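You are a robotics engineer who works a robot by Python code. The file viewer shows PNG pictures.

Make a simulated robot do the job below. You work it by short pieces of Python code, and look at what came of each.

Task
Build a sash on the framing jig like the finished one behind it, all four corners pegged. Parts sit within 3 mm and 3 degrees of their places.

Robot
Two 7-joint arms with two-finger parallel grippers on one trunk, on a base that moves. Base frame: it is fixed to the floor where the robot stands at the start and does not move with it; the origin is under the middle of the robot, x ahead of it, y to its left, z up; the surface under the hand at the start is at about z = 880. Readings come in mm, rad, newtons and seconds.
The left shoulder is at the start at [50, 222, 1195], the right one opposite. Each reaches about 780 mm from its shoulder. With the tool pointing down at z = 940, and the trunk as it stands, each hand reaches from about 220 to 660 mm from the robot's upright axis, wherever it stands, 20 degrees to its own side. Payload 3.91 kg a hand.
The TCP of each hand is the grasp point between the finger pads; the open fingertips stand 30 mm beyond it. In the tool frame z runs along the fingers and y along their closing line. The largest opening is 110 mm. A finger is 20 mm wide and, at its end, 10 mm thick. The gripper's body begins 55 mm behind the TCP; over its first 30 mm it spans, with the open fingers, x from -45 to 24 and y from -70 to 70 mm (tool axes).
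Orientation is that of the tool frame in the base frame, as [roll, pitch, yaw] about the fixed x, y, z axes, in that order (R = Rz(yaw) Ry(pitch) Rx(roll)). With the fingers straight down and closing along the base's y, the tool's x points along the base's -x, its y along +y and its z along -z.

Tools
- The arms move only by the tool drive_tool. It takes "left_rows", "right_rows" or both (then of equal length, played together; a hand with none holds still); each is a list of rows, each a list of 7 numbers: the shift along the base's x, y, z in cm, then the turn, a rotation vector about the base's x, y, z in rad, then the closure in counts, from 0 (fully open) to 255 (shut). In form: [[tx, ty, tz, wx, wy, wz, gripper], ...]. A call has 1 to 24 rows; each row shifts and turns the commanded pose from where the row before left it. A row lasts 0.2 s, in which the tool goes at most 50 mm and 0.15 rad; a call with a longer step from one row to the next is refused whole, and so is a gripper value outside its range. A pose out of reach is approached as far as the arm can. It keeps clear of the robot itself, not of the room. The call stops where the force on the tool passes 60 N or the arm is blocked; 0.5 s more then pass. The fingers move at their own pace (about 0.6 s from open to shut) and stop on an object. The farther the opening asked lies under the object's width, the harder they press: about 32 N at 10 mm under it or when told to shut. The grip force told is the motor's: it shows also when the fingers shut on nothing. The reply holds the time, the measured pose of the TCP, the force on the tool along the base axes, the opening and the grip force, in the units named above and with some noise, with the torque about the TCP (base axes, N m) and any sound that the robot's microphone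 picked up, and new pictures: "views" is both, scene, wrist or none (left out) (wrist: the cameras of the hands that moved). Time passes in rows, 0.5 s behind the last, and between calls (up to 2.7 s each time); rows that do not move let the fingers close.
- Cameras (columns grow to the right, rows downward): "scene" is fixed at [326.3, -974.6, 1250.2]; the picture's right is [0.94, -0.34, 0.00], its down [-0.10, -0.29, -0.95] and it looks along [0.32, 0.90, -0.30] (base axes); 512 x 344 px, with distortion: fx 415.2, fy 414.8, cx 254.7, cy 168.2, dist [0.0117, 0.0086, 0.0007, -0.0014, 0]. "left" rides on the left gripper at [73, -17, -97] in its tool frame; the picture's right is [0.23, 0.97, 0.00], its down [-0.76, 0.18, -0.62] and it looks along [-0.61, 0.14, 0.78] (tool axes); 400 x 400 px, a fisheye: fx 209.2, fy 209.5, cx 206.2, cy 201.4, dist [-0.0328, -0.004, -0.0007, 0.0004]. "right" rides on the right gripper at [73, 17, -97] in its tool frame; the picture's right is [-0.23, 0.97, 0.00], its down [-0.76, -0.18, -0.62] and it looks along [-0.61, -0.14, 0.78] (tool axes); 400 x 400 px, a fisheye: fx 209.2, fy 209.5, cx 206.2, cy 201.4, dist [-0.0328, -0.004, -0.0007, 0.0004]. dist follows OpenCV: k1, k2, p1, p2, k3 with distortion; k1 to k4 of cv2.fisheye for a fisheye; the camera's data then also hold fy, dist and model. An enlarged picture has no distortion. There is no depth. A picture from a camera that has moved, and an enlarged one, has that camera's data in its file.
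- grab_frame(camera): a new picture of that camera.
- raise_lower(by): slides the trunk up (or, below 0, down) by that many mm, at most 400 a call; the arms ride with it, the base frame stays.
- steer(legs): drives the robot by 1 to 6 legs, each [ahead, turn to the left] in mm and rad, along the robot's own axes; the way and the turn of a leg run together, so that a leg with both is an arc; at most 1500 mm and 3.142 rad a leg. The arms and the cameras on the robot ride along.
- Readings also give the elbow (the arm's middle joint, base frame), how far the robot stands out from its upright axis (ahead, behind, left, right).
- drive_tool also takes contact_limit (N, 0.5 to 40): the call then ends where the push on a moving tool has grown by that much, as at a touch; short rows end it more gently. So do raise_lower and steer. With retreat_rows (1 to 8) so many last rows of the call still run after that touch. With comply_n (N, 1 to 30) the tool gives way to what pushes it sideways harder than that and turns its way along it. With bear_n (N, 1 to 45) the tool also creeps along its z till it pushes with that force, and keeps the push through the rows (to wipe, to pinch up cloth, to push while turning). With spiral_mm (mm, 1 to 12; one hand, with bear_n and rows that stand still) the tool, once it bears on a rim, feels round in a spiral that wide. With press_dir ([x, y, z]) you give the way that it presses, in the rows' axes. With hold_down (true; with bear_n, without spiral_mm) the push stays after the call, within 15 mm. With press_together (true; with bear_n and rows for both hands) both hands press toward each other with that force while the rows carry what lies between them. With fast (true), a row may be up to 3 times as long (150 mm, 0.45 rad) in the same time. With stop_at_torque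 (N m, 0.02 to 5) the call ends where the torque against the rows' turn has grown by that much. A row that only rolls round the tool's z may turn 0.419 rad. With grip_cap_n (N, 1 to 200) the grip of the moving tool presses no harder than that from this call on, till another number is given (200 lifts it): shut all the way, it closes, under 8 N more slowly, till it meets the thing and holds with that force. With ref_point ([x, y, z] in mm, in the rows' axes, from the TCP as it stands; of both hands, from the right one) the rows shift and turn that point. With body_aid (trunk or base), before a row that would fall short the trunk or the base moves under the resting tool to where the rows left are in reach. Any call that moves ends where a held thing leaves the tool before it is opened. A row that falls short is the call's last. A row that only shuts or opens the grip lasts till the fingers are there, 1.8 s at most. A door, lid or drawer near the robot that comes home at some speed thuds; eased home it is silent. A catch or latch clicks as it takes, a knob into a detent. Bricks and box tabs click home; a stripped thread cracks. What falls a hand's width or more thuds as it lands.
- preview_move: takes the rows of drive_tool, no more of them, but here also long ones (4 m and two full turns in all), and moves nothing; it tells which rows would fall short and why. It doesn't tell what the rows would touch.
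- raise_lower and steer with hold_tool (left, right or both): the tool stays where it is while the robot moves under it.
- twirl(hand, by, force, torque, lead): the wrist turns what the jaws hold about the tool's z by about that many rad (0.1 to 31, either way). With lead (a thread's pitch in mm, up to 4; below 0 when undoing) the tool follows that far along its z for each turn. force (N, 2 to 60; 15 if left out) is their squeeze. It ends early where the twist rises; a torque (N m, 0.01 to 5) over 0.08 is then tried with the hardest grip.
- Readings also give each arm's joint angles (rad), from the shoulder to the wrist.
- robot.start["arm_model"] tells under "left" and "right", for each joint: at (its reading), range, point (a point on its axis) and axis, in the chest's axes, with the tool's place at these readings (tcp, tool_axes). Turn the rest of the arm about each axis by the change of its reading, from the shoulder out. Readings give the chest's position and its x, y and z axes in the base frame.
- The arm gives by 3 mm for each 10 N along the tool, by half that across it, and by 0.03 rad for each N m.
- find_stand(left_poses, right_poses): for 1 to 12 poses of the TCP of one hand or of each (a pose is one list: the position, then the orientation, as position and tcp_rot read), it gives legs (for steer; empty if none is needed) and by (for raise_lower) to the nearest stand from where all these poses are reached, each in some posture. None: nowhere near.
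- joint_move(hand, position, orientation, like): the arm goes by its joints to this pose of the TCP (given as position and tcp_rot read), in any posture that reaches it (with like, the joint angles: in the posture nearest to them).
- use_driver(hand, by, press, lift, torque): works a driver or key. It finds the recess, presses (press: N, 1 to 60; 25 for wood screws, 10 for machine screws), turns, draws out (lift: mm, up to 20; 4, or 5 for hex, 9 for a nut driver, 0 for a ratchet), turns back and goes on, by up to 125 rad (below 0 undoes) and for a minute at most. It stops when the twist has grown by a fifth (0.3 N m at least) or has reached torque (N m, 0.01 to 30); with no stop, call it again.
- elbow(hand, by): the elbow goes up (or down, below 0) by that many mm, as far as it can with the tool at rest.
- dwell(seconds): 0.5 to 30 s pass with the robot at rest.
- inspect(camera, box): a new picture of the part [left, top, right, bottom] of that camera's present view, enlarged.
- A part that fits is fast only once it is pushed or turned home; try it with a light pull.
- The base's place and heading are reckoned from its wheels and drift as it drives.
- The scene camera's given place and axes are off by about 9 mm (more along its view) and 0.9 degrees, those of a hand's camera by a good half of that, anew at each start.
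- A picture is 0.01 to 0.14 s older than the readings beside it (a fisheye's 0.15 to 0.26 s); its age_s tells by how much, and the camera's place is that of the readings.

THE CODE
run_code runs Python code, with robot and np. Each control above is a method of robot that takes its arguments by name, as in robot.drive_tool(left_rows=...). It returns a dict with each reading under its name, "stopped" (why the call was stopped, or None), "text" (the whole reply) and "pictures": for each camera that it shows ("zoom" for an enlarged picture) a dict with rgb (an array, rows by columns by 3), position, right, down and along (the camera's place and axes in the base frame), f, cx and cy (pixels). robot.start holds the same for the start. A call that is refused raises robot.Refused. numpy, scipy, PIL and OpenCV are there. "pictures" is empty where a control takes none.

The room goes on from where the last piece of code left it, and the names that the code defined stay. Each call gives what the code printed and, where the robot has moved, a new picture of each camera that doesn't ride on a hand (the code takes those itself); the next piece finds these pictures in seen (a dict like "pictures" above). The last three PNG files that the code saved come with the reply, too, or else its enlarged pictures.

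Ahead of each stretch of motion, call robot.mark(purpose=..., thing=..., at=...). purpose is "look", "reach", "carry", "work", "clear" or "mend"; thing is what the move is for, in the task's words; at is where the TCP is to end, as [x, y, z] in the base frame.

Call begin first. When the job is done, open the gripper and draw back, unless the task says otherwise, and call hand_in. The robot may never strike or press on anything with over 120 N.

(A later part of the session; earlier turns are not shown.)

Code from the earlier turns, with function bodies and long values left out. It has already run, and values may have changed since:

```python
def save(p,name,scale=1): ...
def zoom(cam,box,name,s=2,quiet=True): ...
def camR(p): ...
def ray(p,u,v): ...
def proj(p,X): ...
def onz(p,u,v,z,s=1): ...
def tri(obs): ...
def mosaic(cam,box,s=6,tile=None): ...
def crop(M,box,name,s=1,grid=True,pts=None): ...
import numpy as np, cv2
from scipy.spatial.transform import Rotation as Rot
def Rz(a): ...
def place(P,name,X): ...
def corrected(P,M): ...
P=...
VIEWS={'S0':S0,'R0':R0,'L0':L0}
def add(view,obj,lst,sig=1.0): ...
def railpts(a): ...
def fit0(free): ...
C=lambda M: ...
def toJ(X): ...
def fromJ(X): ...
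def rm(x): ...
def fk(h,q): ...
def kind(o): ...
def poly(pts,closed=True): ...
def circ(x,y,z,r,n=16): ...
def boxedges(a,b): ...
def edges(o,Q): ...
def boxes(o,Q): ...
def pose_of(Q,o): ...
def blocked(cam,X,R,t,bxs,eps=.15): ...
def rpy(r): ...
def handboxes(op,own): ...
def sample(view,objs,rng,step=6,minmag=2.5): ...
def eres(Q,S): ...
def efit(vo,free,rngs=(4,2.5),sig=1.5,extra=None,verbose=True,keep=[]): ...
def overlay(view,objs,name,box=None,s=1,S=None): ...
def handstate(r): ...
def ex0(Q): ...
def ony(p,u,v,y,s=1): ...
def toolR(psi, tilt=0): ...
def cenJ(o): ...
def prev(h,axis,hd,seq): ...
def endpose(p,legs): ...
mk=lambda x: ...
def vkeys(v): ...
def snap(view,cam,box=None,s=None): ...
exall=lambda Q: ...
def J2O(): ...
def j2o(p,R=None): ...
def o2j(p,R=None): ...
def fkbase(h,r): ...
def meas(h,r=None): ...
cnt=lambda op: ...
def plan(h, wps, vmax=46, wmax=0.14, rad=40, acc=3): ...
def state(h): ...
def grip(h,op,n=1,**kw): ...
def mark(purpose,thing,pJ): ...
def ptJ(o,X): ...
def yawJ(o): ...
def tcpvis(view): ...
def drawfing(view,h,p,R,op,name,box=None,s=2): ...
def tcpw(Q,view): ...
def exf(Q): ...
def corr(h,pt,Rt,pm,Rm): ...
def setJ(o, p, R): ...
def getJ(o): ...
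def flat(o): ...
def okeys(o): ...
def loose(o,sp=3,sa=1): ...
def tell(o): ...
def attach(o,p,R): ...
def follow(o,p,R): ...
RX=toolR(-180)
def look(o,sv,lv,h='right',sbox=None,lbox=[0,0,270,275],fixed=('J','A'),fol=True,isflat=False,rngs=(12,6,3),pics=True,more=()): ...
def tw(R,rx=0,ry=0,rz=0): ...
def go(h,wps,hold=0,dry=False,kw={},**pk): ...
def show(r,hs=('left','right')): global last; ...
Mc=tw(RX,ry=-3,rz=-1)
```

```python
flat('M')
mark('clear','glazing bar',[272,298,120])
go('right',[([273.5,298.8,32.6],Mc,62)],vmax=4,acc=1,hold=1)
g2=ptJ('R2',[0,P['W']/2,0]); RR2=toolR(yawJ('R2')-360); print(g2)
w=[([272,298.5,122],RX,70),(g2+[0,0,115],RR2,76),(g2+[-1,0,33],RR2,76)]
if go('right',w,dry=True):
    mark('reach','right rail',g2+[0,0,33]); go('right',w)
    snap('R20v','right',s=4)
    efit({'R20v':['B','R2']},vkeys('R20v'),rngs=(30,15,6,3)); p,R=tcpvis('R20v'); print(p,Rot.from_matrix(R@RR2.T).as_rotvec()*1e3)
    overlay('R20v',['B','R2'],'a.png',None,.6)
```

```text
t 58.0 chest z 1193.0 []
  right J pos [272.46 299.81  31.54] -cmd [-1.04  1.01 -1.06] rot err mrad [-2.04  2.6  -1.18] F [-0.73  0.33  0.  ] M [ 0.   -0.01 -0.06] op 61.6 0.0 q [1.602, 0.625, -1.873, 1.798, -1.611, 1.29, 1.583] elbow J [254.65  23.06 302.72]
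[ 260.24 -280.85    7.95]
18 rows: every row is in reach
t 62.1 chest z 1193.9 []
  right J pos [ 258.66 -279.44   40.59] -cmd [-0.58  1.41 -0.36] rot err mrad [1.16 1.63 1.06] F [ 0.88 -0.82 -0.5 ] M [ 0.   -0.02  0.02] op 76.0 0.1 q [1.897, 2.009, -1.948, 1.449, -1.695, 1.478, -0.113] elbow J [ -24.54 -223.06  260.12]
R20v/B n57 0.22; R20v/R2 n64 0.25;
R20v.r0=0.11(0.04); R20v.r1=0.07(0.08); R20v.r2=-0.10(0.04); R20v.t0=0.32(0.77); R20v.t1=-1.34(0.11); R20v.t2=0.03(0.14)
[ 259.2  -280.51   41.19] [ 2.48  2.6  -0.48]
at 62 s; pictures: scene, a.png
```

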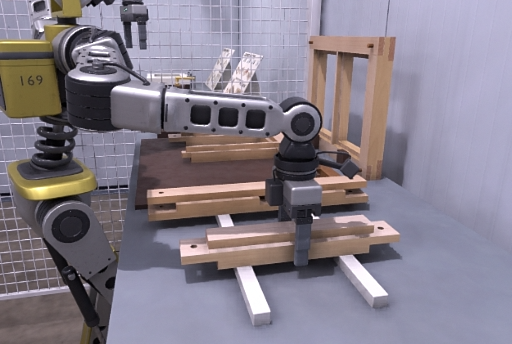

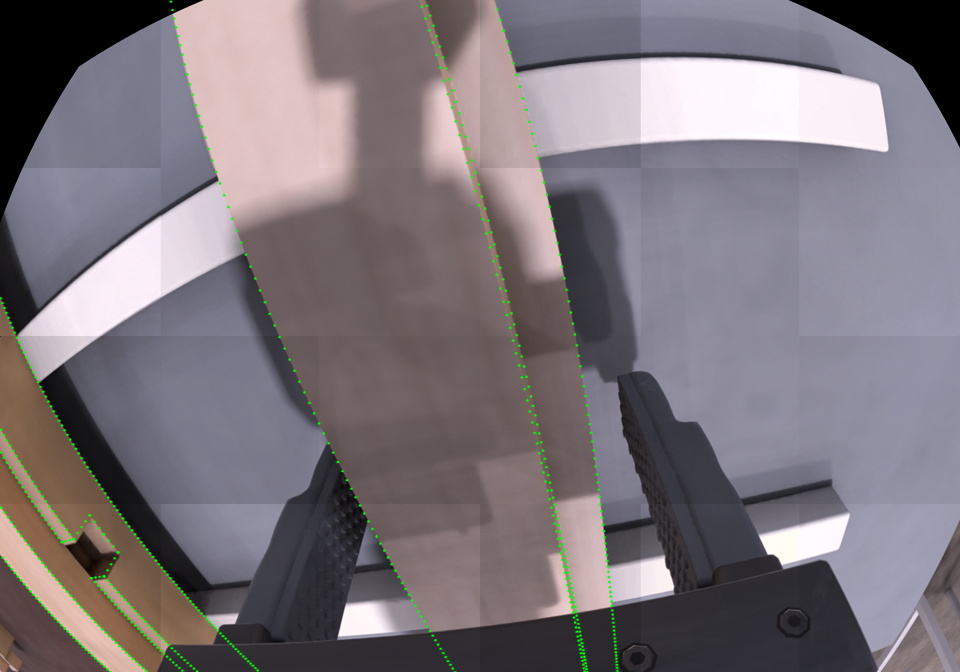

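```python
r=grip('right',0)
attach('R2',np.array([259,g2[1],40.9]),RR2); R0_=toolR(0)
w1=[([259,-279,114],RR2,None),([232,-50,114],toolR(-75),None)]
w2=[([208,85,108],toolR(-22),None),([205,94,60],R0_,None),([205,94,38],R0_,None)]
if 51<r['right_opening']<57 and go('right',w1+w2,dry=True):
    mark('carry','right rail',[208,95,33])
    r=go('right',w1,vmax=40,acc=4,rad=25)
    if not r['stopped']:
        go('right',w2,vmax=35,acc=4,rad=25)
        look('R2','S21','L21',fixed=('J','R1','M'))
```

```text
t 63.4 chest z 1193.9 []
  right J pos [ 258.14 -279.21   40.73] -cmd [-1.09  1.64 -0.22] rot err mrad [0.83 1.36 1.11] F [0.14 0.13 0.  ] M [-0.04  0.02  0.02] op 53.9 32.0 q [1.895, 2.011, -1.946, 1.452, -1.696, 1.478, -0.112] elbow J [ -21.74 -225.    260.82]
27 rows: every row is in reach
t 67.3 chest z 1193.9 []
  right J pos [230.17 -49.25 113.62] -cmd [-1.83  0.75 -0.38] rot err mrad [ 0.27 -4.78  0.14] F [ 0.49  0.15 -2.6 ] M [ 0.03 -0.01 -0.01] op 53.9 31.3 q [1.813, 1.913, -1.745, 2.231, -1.604, 1.658, -1.103] elbow J [   5.43 -223.41  278.52]
t 70.4 chest z 1193.0 []
  right J pos [203.79  95.56  38.4 ] -cmd [-1.21  1.56  0.4 ] rot err mrad [ 0.49  4.47 -0.5 ] F [ 0.15  0.52 -3.8 ] M [-0.01 -0.    0.02] op 53.9 31.9 q [1.62, 1.433, -1.943, 2.375, -1.799, 1.342, -1.768] elbow J [ 128.74 -173.48  296.52]
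S21/R2 n178 0.10; L21/R2 n53 0.15; L21/J n237 0.18; L21/R1 n93 0.29; L21/M n223 0.28;
  R2 origin [206.62  67.54   5.02] ends [386.74  66.87   4.03] [26.51 68.22  6.01] yaw 359.78 inner edge rise 0.17
at 70 s; pictures: scene, a.png, b.png
```

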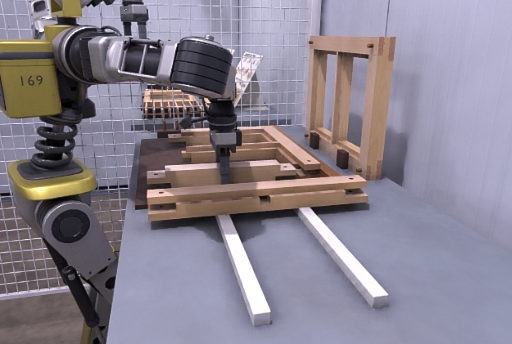

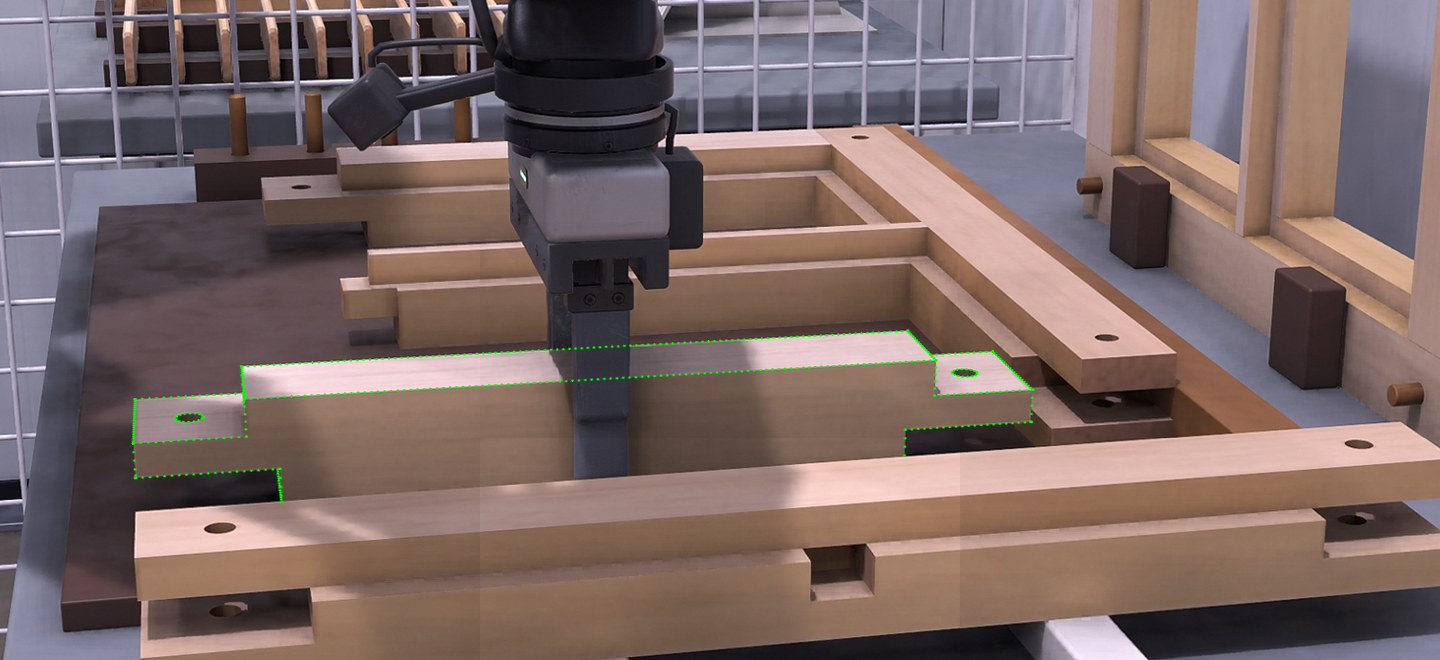

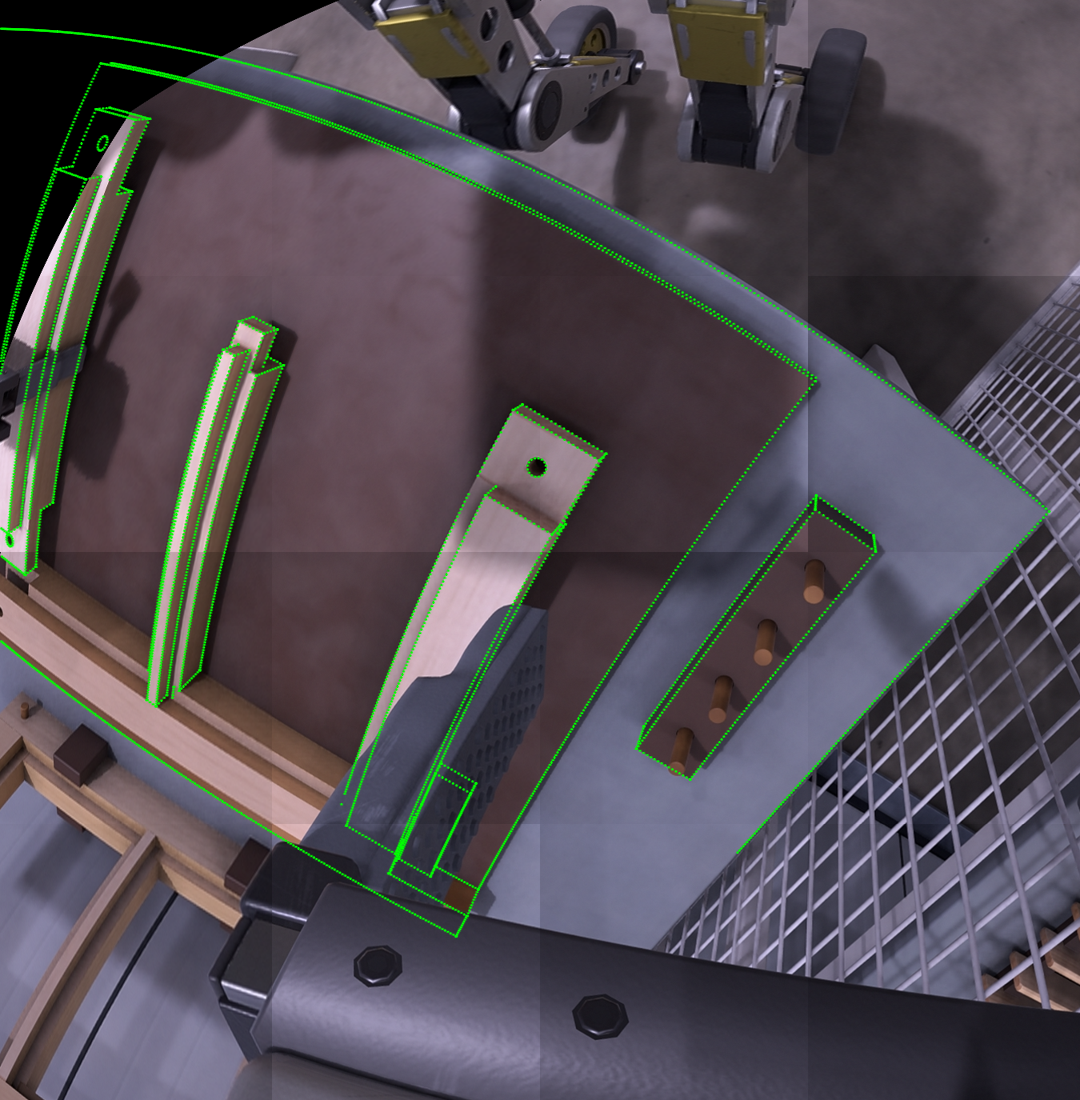

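```python
R2c=tw(R0_,rx=-2,ry=-4,rz=1)
go('right',[([210,94,32.1],R2c,None)],vmax=4,acc=1)
mark('work','right rail',[270,95,33])
R2d=tw(R0_,rx=-2,ry=-4,rz=6)
r=go('right',[([232,94,32.1],R2c,None),([262,94.7,32.1],R2d,None)],vmax=5,acc=1,rad=1,kw=dict(contact_limit=14))
look('R2','S22','L22',lbox=[0,0,270,235],fixed=('J','R1'),pics=False,more=('A','M'))
overlay('S22',['R2','A'],'a.png',[700,260,1250,520],2)
```

```text
t 71.1 chest z 1193.1 []
  right J pos [208.48  95.6   32.89] -cmd [-1.52  1.6   0.79] rot err mrad [ 1.47  2.23 -3.83] F [-0.69 -1.17  0.3 ] M [-0.04  0.06 -0.02] op 53.9 32.2 q [1.606, 1.421, -1.948, 2.356, -1.817, 1.326, -1.768] elbow J [ 131.36 -172.53  299.52]
t 73.7 chest z 1193.0 []
  right J pos [260.88  96.64  32.31] -cmd [-1.12  1.94  0.21] rot err mrad [ 0.77  4.66 -2.29] F [-1.22 -1.92 -0.8 ] M [-0.02  0.04 -0.1 ] op 53.9 31.8 q [1.606, 1.349, -1.908, 2.161, -1.737, 1.316, -1.908] elbow J [ 151.8  -162.44  300.02]
S22/R2 n153 0.10; S22/A n139 0.10; S22/M n102 0.17; L22/R2 n19 0.27; L22/A n125 0.22; L22/M n216 0.27; L22/J n235 0.17; L22/R1 n94 0.14;
  R2 origin [263.68  68.65  -0.07] ends [443.8   69.5   -0.13] [83.57 67.81 -0.01] yaw 0.27 inner edge rise 0.06
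  A origin [450.96 299.65   0.  ] ends [451.05 530.06   0.  ] [450.87  69.24   0.  ] yaw 89.98 inner edge rise 0.00
  M origin [270.84 299.66   0.  ] ends [119.85 299.7    0.  ] [421.84 299.62   0.  ] yaw 179.99 inner edge rise 0.00
at 74 s; pictures: scene, a.png
```

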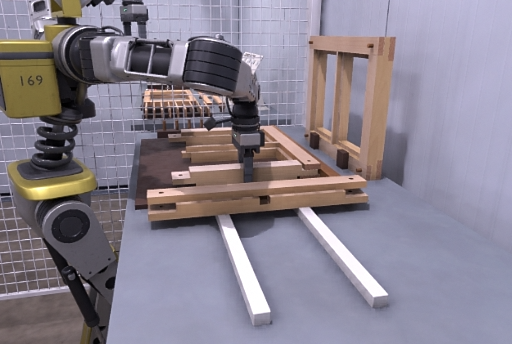

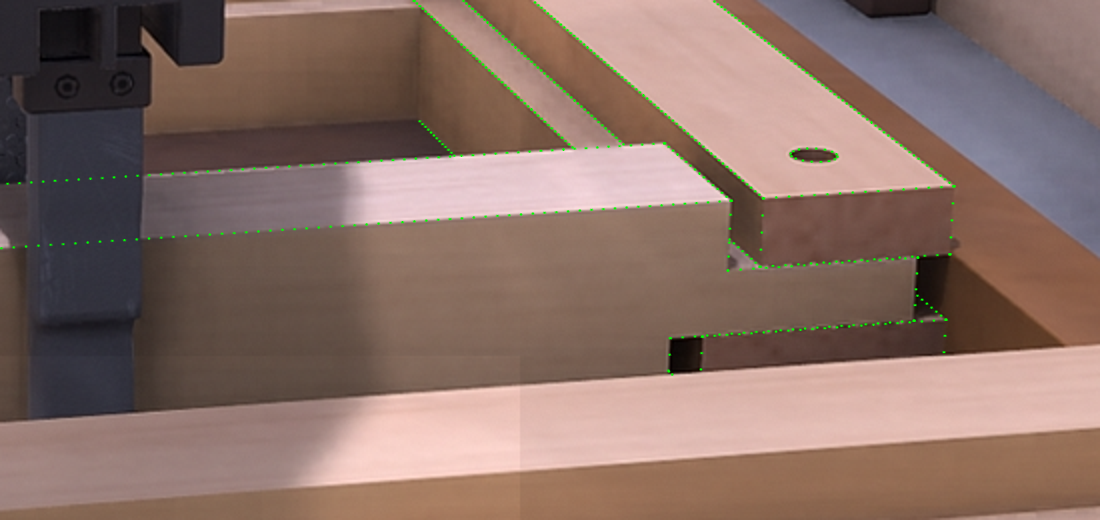

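```python
r=go('right',[([272.5,95.0,32.1],R2d,None)],vmax=4,acc=1,hold=1,kw=dict(contact_limit=28))
look('R2','S23','L23',lbox=[0,0,270,235],fixed=('J',),pics=False,more=('A','M','R1'))
crop(VIEWS['S23'],[700,260,1250,520],'a.png',2)
```

```text
t 74.7 chest z 1194.2 []
  right J pos [267.46  97.88  32.58] -cmd [-5.04  2.88  0.48] rot err mrad [ 2.35  5.03 -8.3 ] F [-7.3  -4.51  3.2 ] M [ 0.1  -0.04 -0.32] op 53.9 32.1 q [1.602, 1.33, -1.901, 2.126, -1.723, 1.314, -1.922] elbow J [ 152.83 -156.42  299.32]
S23/R2 n155 0.15; S23/A n130 0.09; S23/M n105 0.16; S23/R1 n112 0.16; L23/R2 n17 0.23; L23/A n118 0.16; L23/M n216 0.24; L23/R1 n91 0.11; L23/J n235 0.14;
  R2 origin [270.95  69.53   0.01] ends [451.07  69.59  -0.02] [90.83 69.47  0.03] yaw 0.02 inner edge rise 0.06
  A origin [450.97 299.82   0.  ] ends [451.05 530.23   0.  ] [450.88  69.41   0.  ] yaw 89.98 inner edge rise 0.00
  M origin [270.85 299.57   0.  ] ends [119.86 299.57   0.  ] [421.84 299.58   0.  ] yaw 180.00 inner edge rise 0.00
  R1 origin [270.81 530.81   0.  ] ends [ 90.69 531.46   0.  ] [450.93 530.16   0.  ] yaw 179.79 inner edge rise 0.00
at 75 s; pictures: scene, a.png
```

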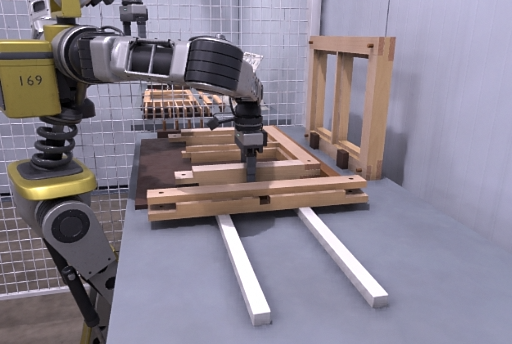

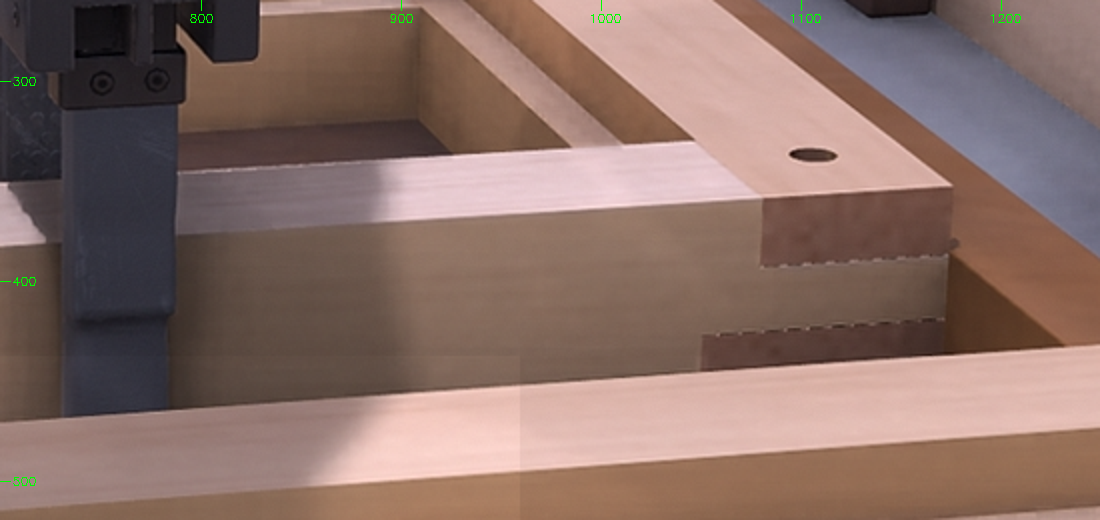

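```python
R2e=tw(R0_,rx=-2,ry=-2,rz=1)
r=go('right',[([265,95.3,32.4],R2e,None)],vmax=3,acc=1,hold=2,kw=dict(contact_limit=20))
look('R2','S24','L24',lbox=[0,0,270,235],fixed=('J',),pics=False,more=('A','M','R1'))
crop(VIEWS['S24'],[700,100,1250,520],'a.png',2)
```

```text
t 75.9 chest z 1194.4 []
  right J pos [264.23  96.75  33.25] -cmd [-0.77  1.45  0.85] rot err mrad [ 1.53 -1.26 -0.67] F [ 1.2  -0.72  0.11] M [ 0.05  0.02 -0.15] op 53.9 32.1 q [1.6, 1.342, -1.899, 2.149, -1.735, 1.316, -1.909] elbow J [ 154.78 -159.95  299.12]
S24/R2 n151 0.12; S24/A n134 0.09; S24/M n102 0.15; S24/R1 n111 0.14; L24/R2 n18 0.15; L24/A n119 0.16; L24/M n216 0.23; L24/R1 n92 0.10; L24/J n237 0.15;
  R2 origin [267.42  69.34  -0.02] ends [447.54  69.8   -0.1 ] [87.3  68.87  0.07] yaw 0.15 inner edge rise 0.06
  A origin [450.94 299.96   0.  ] ends [451.09 530.37   0.  ] [450.8   69.56   0.  ] yaw 89.96 inner edge rise 0.00
  M origin [270.82 299.59   0.  ] ends [119.82 299.52   0.  ] [421.81 299.66   0.  ] yaw 180.03 inner edge rise 0.00
  R1 origin [270.83 530.77   0.  ] ends [ 90.71 531.39   0.  ] [450.95 530.15   0.  ] yaw 179.80 inner edge rise 0.00
at 76 s; pictures: scene, a.png
```

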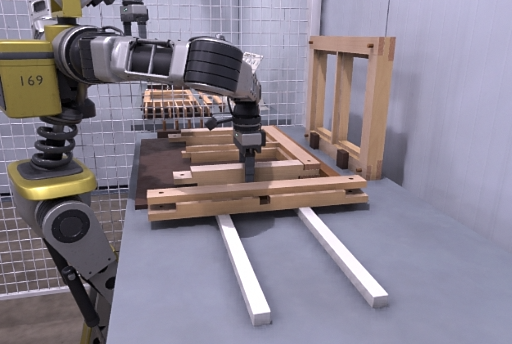

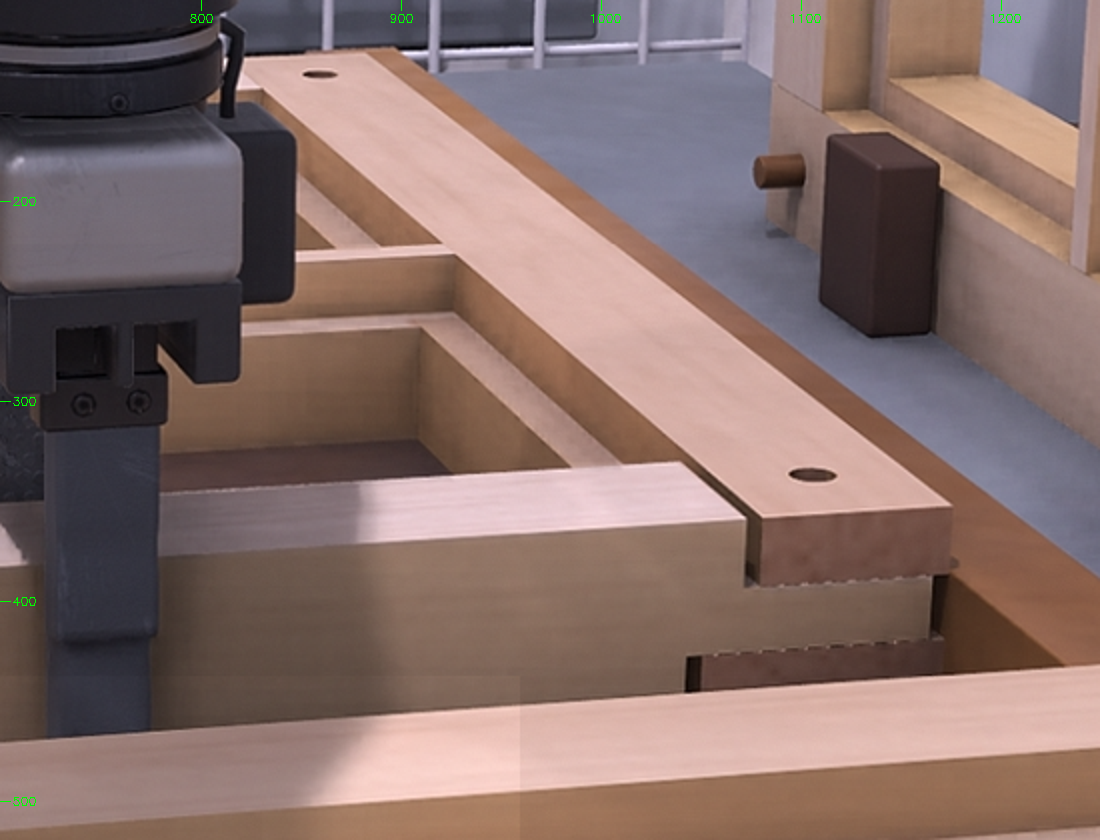

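```python
R2f=tw(R0_,rx=-2,ry=-4,rz=3)
r=go('right',[([277,95.0,32.4],R2f,None)],vmax=4,acc=1,hold=1,kw=dict(contact_limit=28))
r=go('right',[([269.3,94.8,32.5],tw(R0_,rx=-2,ry=-2,rz=3),None)],vmax=4,acc=1)
look('R2','S25','L25',lbox=[0,0,270,235],fixed=('J',),pics=False,more=('A','M','R1'))
crop(VIEWS['S25'],[700,100,1250,520],'a.png',1.5)
```

```text
t 77.1 chest z 1193.4 []
  right J pos [268.67  96.86  32.4 ] -cmd [-8.33  1.86  0.  ] rot err mrad [ 0.58  8.96 -4.41] F [-15.45  -2.28   2.  ] M [ 0.02 -0.05 -0.21] op 53.9 32.0 q [1.646, 1.325, -1.95, 2.121, -1.712, 1.304, -1.923] elbow J [ 155.07 -156.7   300.32]
t 77.8 chest z 1193.3 []
  right J pos [268.66  96.86  32.39] -cmd [-0.64  2.06 -0.11] rot err mrad [ 0.61  7.25 -4.34] F [-0.28  0.78 -0.6 ] M [ 0.    0.28 -0.12] op 53.9 32.5 q [1.644, 1.33, -1.946, 2.129, -1.714, 1.307, -1.92] elbow J [ 156.81 -160.25  299.32]
S25/R2 n153 0.16; S25/A n129 0.10; S25/M n101 0.17; S25/R1 n112 0.17; L25/R2 n17 0.13; L25/A n122 0.18; L25/M n212 0.23; L25/R1 n94 0.10; L25/J n237 0.15;
  R2 origin [270.93  69.71  -0.  ] ends [451.05  69.78  -0.07] [90.81 69.63  0.06] yaw 0.02 inner edge rise 0.06
  A origin [450.97 300.04   0.  ] ends [451.06 530.45   0.  ] [450.87  69.64   0.  ] yaw 89.98 inner edge rise 0.00
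  M origin [270.83 299.59   0.  ] ends [119.84 299.46   0.  ] [421.82 299.73   0.  ] yaw 180.05 inner edge rise 0.00
  R1 origin [270.83 530.84   0.  ] ends [ 90.71 531.35   0.  ] [450.95 530.33   0.  ] yaw 179.84 inner edge rise 0.00
at 78 s; pictures: scene, a.png
```

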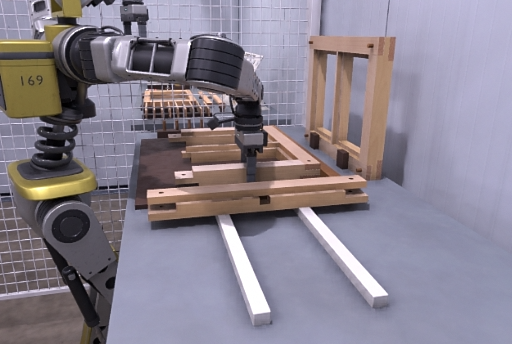

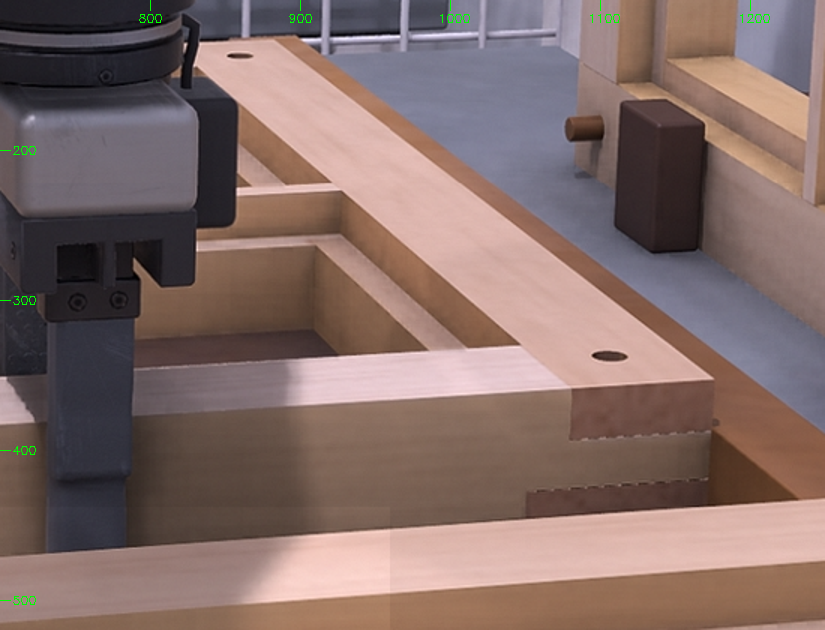

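```python
flat('R2')
mark('clear','right rail',[268,95,120])
grip('right',78)
gB=ptJ('B',[32,P['W']/2,0]); RB=toolR(yawJ('B')-360); print(gB)
w=[([268,95,105],R0_,78),([250,10,125],toolR(-90),78),(gB+[0,0,100],RB,78)]
w2=[(gB+[0,0,32.7],RB,76)]
if go('right',w+w2,dry=True):
    mark('reach','second stile',gB+[0,0,33]); print(len(plan('right',w,wmax=.148,acc=2,rad=15)[0])); go('right',w,wmax=.148,acc=2,rad=15); go('right',w2,vmax=35)
    snap('R26v','right',s=4)
    efit({'R26v':['B','J']},vkeys('R26v'),rngs=(30,15,6,3)); p,R=tcpvis('R26v'); print(p,Rot.from_matrix(R@RB.T).as_rotvec()*1e3)
    overlay('R26v',['B','J'],'a.png',None,.6)
```

```text
t 78.4 chest z 1193.3 []
  right J pos [267.92  97.15  32.28] -cmd [-1.38  2.35 -0.22] rot err mrad [ 0.73 -2.02  4.01] F [0.32 0.04 0.1 ] M [-0.04  0.04  0.02] op 77.9 0.1 q [1.644, 1.33, -1.946, 2.135, -1.724, 1.307, -1.922] elbow J [ 156.81 -160.25  299.32]
[228.2  -80.54   7.95]
28 rows: every row is in reach
24
t 83.7 chest z 1192.9 []
  right J pos [226.51 -79.12 107.54] -cmd [-1.69  1.42 -0.41] rot err mrad [-0.75  3.31  1.6 ] F [-1.22  0.18  0.  ] M [-0.03 -0.01  0.01] op 77.9 0.1 q [1.859, 1.991, -1.785, 2.185, -1.637, 1.682, 0.606] elbow J [ -21.37 -226.77  269.92]
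t 84.8 chest z 1193.1 []
  right J pos [226.67 -78.41  40.24] -cmd [-1.53  2.13 -0.41] rot err mrad [-3.25  4.03  4.04] F [0.49 0.15 0.6 ] M [-0.01 -0.01 -0.02] op 77.9 0.1 q [1.801, 1.977, -1.997, 2.152, -1.765, 1.449, 0.606] elbow J [ -17.9  -225.24  268.82]
R26v/B n64 0.14; R26v/J n21 1.28;
R26v.r0=0.02(0.07); R26v.r1=-0.02(0.09); R26v.r2=-0.07(0.04); R26v.t0=1.53(0.22); R26v.t1=-1.30(0.12); R26v.t2=1.30(0.15)
[228.57 -79.5   42.46] [-2.47  3.76  3.78]
at 85 s; pictures: scene, a.png
```

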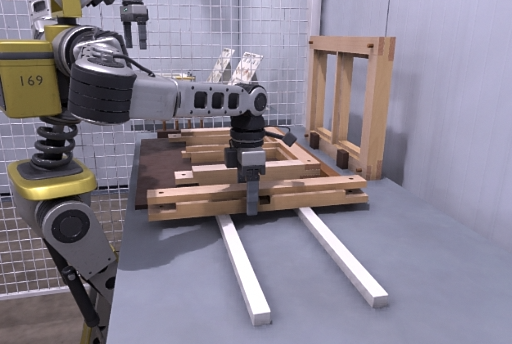

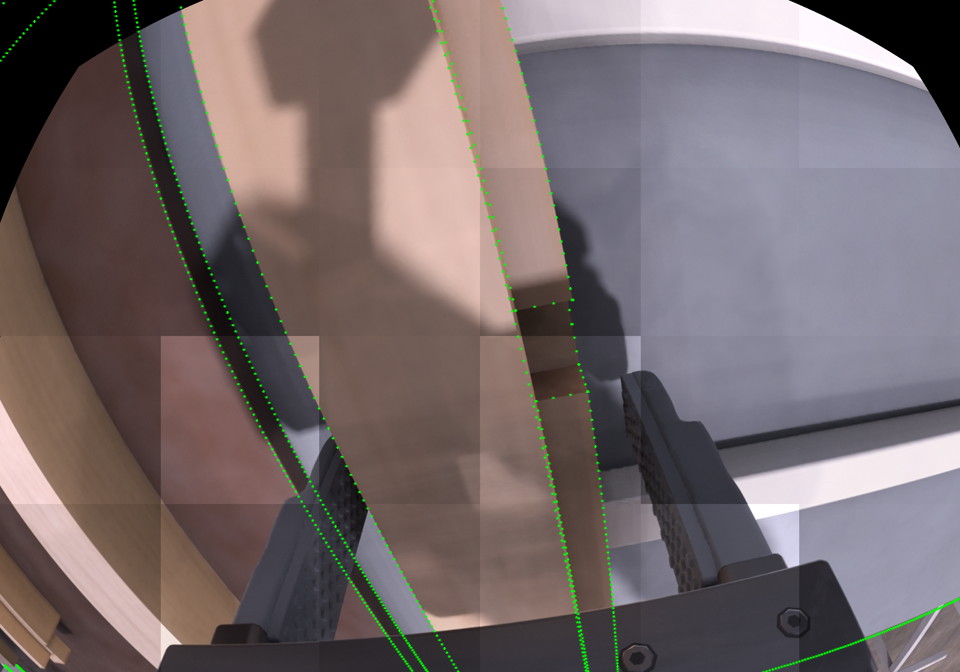

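```python
r=grip('right',0)
attach('B',np.array([228,gB[1],41.3]),RB)
mark('carry','second stile',[53,268,33])
go('right',[(gB+[0,0,45],RB,None)],vmax=15,hold=3)
look('B','S27',None,sbox=[140,150,380,258])
```

```text
t 85.8 chest z 1193.1 []
  right J pos [226.48 -78.53  40.58] -cmd [-1.72  2.01 -0.07] rot err mrad [-2.43  3.59  2.42] F [ 0.03 -0.01 -0.16] M [-0.01 -0.   -0.06] op 53.5 32.2 q [1.801, 1.979, -1.995, 2.154, -1.765, 1.45, 0.607] elbow J [ -17.9  -225.24  268.82]
t 87.3 chest z 1193.1 []
  right J pos [227.79 -78.79  52.75] -cmd [-0.41  1.75 -0.2 ] rot err mrad [-4.27  3.13  4.94] F [ 0.28 -0.19 -4.29] M [0.01 0.14 0.03] op 53.5 32.4 q [1.803, 1.981, -1.95, 2.164, -1.742, 1.491, 0.609] elbow J [ -17.63 -226.02  273.92]
S27/B n294 0.10;
  B origin [260.65 -52.09  19.67] ends [ 30.25 -53.01  21.36] [491.05 -51.16  17.98] yaw 180.23 inner edge rise 0.18
at 87 s; pictures: scene, a.png
```

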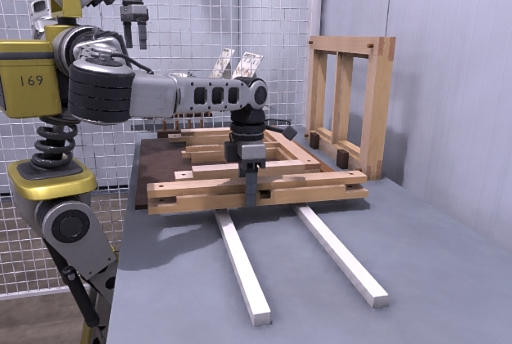

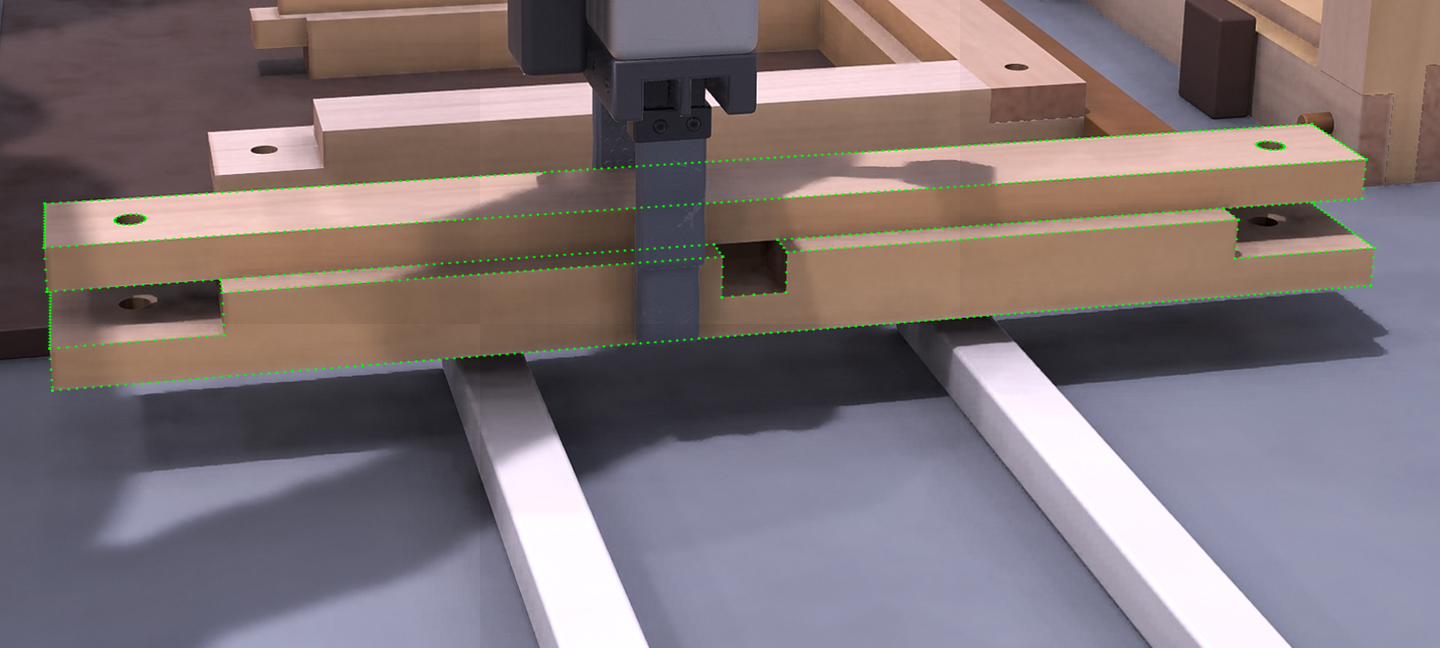

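```python
ry0=P['B.ry'];z0=P['B.z']
r=robot.dwell(seconds=1); show(r,())
look('B','S28',None,sbox=[140,150,380,258],fol=False,pics=False)
print('creep',P['B.ry']-ry0,P['B.z']-z0)
p,R=o2j(*meas('right')); attach('B',p,R)
RBc=tw(toolR(-90),rx=4)
w=[([228,-79,122],RB,None),([195,100,122],toolR(-135),None),([48,266,112],RBc,None),([48,268,40],RBc,None)]
if abs(P['B.ry']-ry0)<.1 and go('right',w,dry=True,vmax=36,wmax=.11,acc=4,rad=25):
    go('right',w,vmax=36,wmax=.11,acc=4,rad=25)
    look('B','S29','L29',lbox=[0,0,270,235],fixed=('J','R1','M'))
```

```text
t 88.3 chest z 1193.1 []
S28/B n294 0.10;
  B origin [260.7  -52.16  19.67] ends [ 30.3  -53.09  21.36] [491.1  -51.23  17.97] yaw 180.23 inner edge rise 0.19
creep -0.002068839462204597 -0.005239502320591782
21 rows: right hand would fall short: row 12, 13, 14, 15, 16, 17, 18 (row 12: joint 4 at its end (1 is at the shoulder); short by 15.0 mm and 0.052 rad; another posture of the arm reaches the last pose; with body_aid the robot looks for a place from which the rows are in reach)
at 88 s; pictures: scene, 922_zoom.png, 923_zoom.png, 924_zoom.png
```

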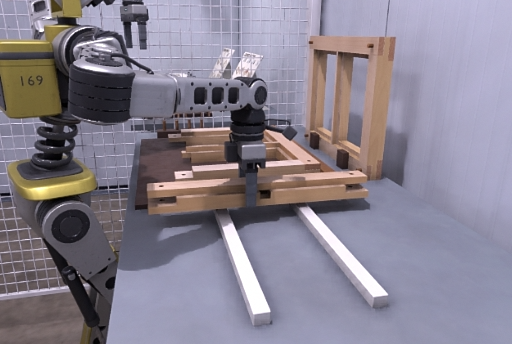

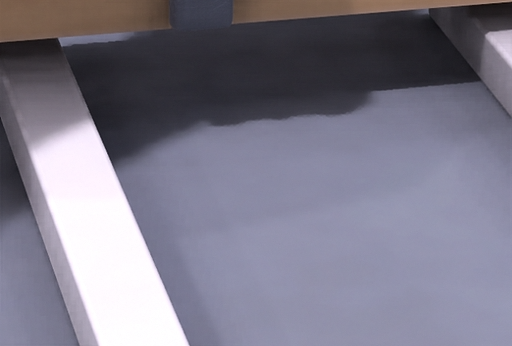

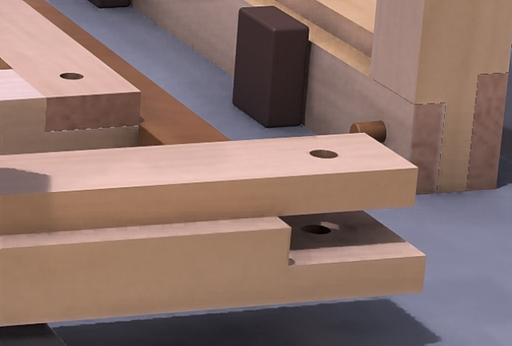

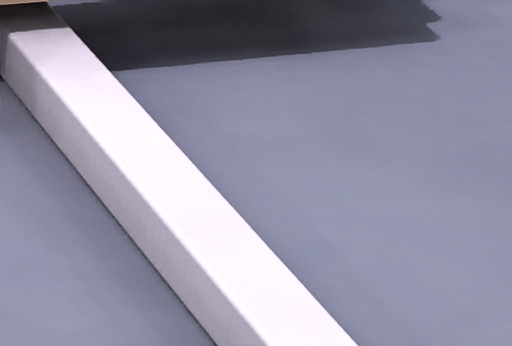

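```python
w=[([228,-79,116],RB,None),([215,110,116],toolR(-140),None),([150,255,114],toolR(-102),None),([50,288,108],RBc,None),([50,280,62],RBc,None),([51,270,40],RBc,None)]
if go('right',w,dry=True,vmax=36,wmax=.115,acc=4,rad=28):
    go('right',w,vmax=36,wmax=.115,acc=4,rad=28)
    look('B','S29','L29',lbox=[0,0,270,235],fixed=('J','R1','M'))
```

```text
22 rows: every row is in reach
t 93.1 chest z 1194.1 []
  right J pos [ 49.84 270.91  38.25] -cmd [-1.16  0.91 -1.75] rot err mrad [-3.66 -6.66 -1.42] F [-0.55 -0.55 -3.9 ] M [-0.14 -0.01 -0.02] op 53.5 32.3 q [1.616, 0.401, -1.953, 2.466, -1.841, 1.318, 0.929] elbow J [258.22  92.01 308.72]
S29/B n127 0.08; L29/B n143 0.13; L29/J n224 0.14; L29/R1 n93 0.10; L29/M n155 0.25;
  B origin [ 23.69 302.44   6.35] ends [24.04 72.04  7.57] [ 23.34 532.85   5.14] yaw 270.09 inner edge rise 0.37
at 93 s; pictures: scene, a.png, b.png
```

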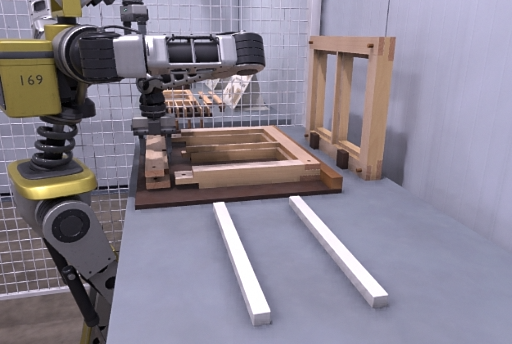

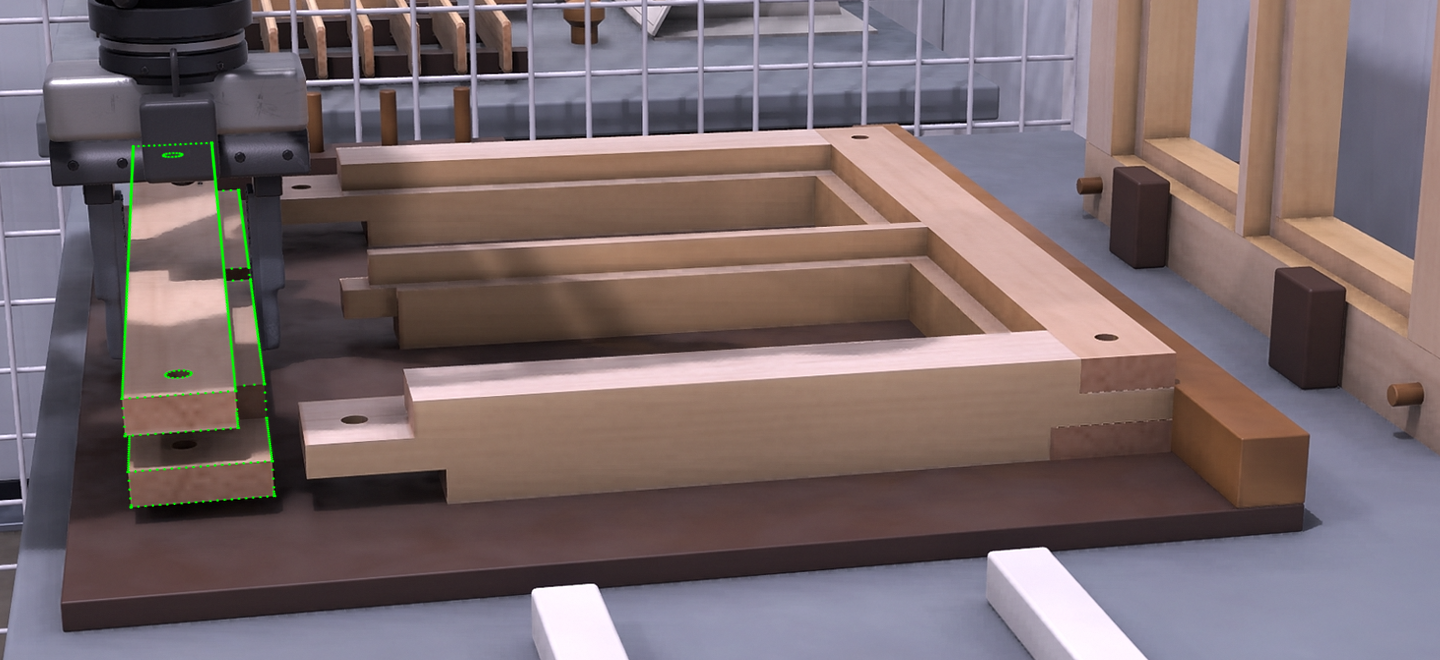

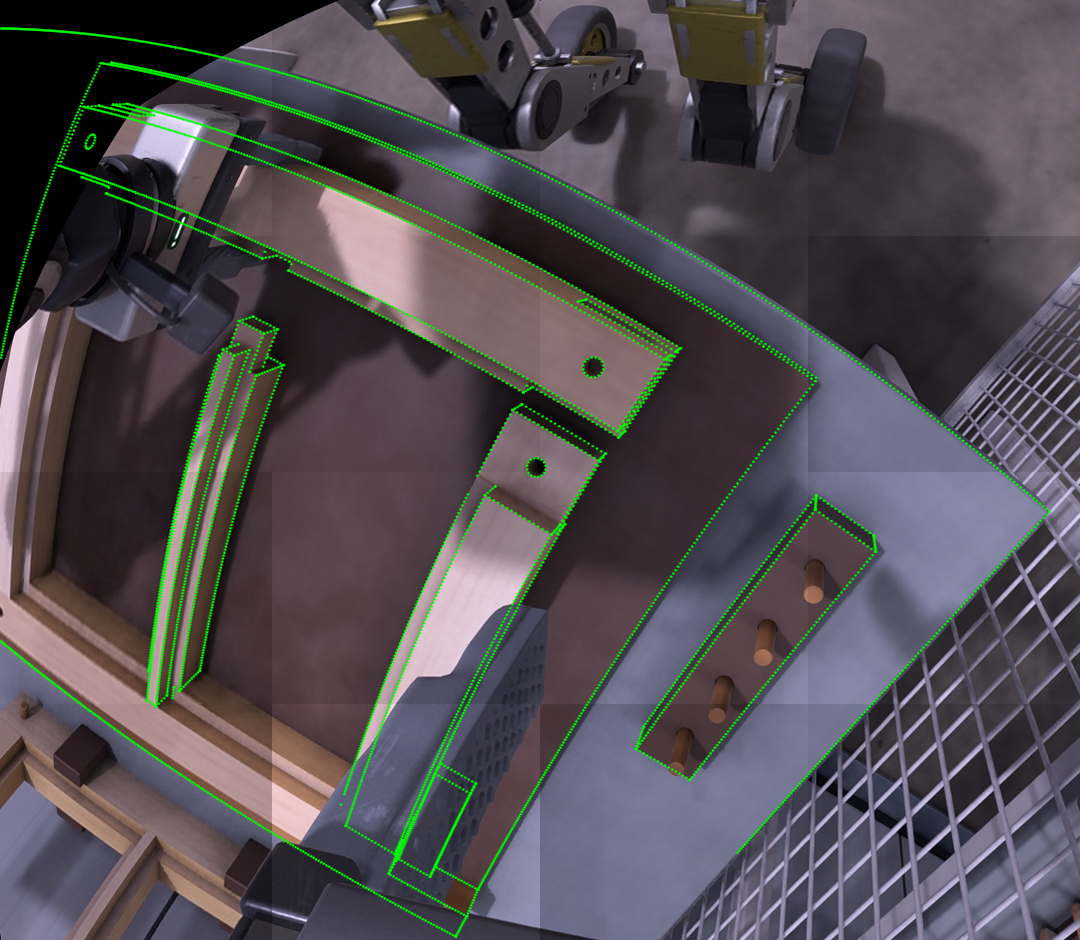

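```python
RBc=tw(toolR(-90),rx=7,ry=3,rz=5)
go('right',[([56,268.2,36,],RBc,None),([59.5,268.2,33],RBc,None)],vmax=4,acc=1,rad=1)
look('B','S30','L30',lbox=[0,0,270,235],fixed=('J',),more=('R1','R2','M'),pics=False)
snap('R30v','right',s=4); crop(VIEWS['R30v'],[0,0,1600,1120],'b.png',.7); crop(VIEWS['S30'],[80,150,500,540],'a.png',2.2)
```

```text
t 94.1 chest z 1194.0 []
  right J pos [ 57.19 269.42  33.27] -cmd [-2.31  1.22  0.27] rot err mrad [-1.45 -2.84  2.94] F [ 1.23 -0.28 -4.7 ] M [-0.12 -0.   -0.01] op 53.5 31.9 q [1.607, 0.44, -1.977, 2.456, -1.864, 1.299, 0.876] elbow J [256.8   79.52 302.62]
S30/B n126 0.10; S30/R1 n165 0.19; S30/R2 n189 0.16; S30/M n194 0.14; L30/B n120 0.12; L30/R1 n94 0.13; L30/R2 n16 0.18; L30/M n152 0.22; L30/J n224 0.17;
  B origin [ 31.73 299.57  -0.05] ends [33.99 69.18  0.32] [ 29.46 529.97  -0.41] yaw 270.56 inner edge rise 0.07
  R1 origin [270.91 530.75   0.  ] ends [ 90.79 531.39   0.  ] [451.03 530.11   0.  ] yaw 179.79 inner edge rise 0.00
  R2 origin [270.98  69.83   0.  ] ends [451.1   69.84   0.  ] [90.86 69.82  0.  ] yaw 0.00 inner edge rise 0.00
  M origin [270.84 299.64   0.  ] ends [119.85 299.45   0.  ] [421.83 299.83   0.  ] yaw 180.07 inner edge rise 0.00
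at 94 s; pictures: scene, b.png, a.png
```

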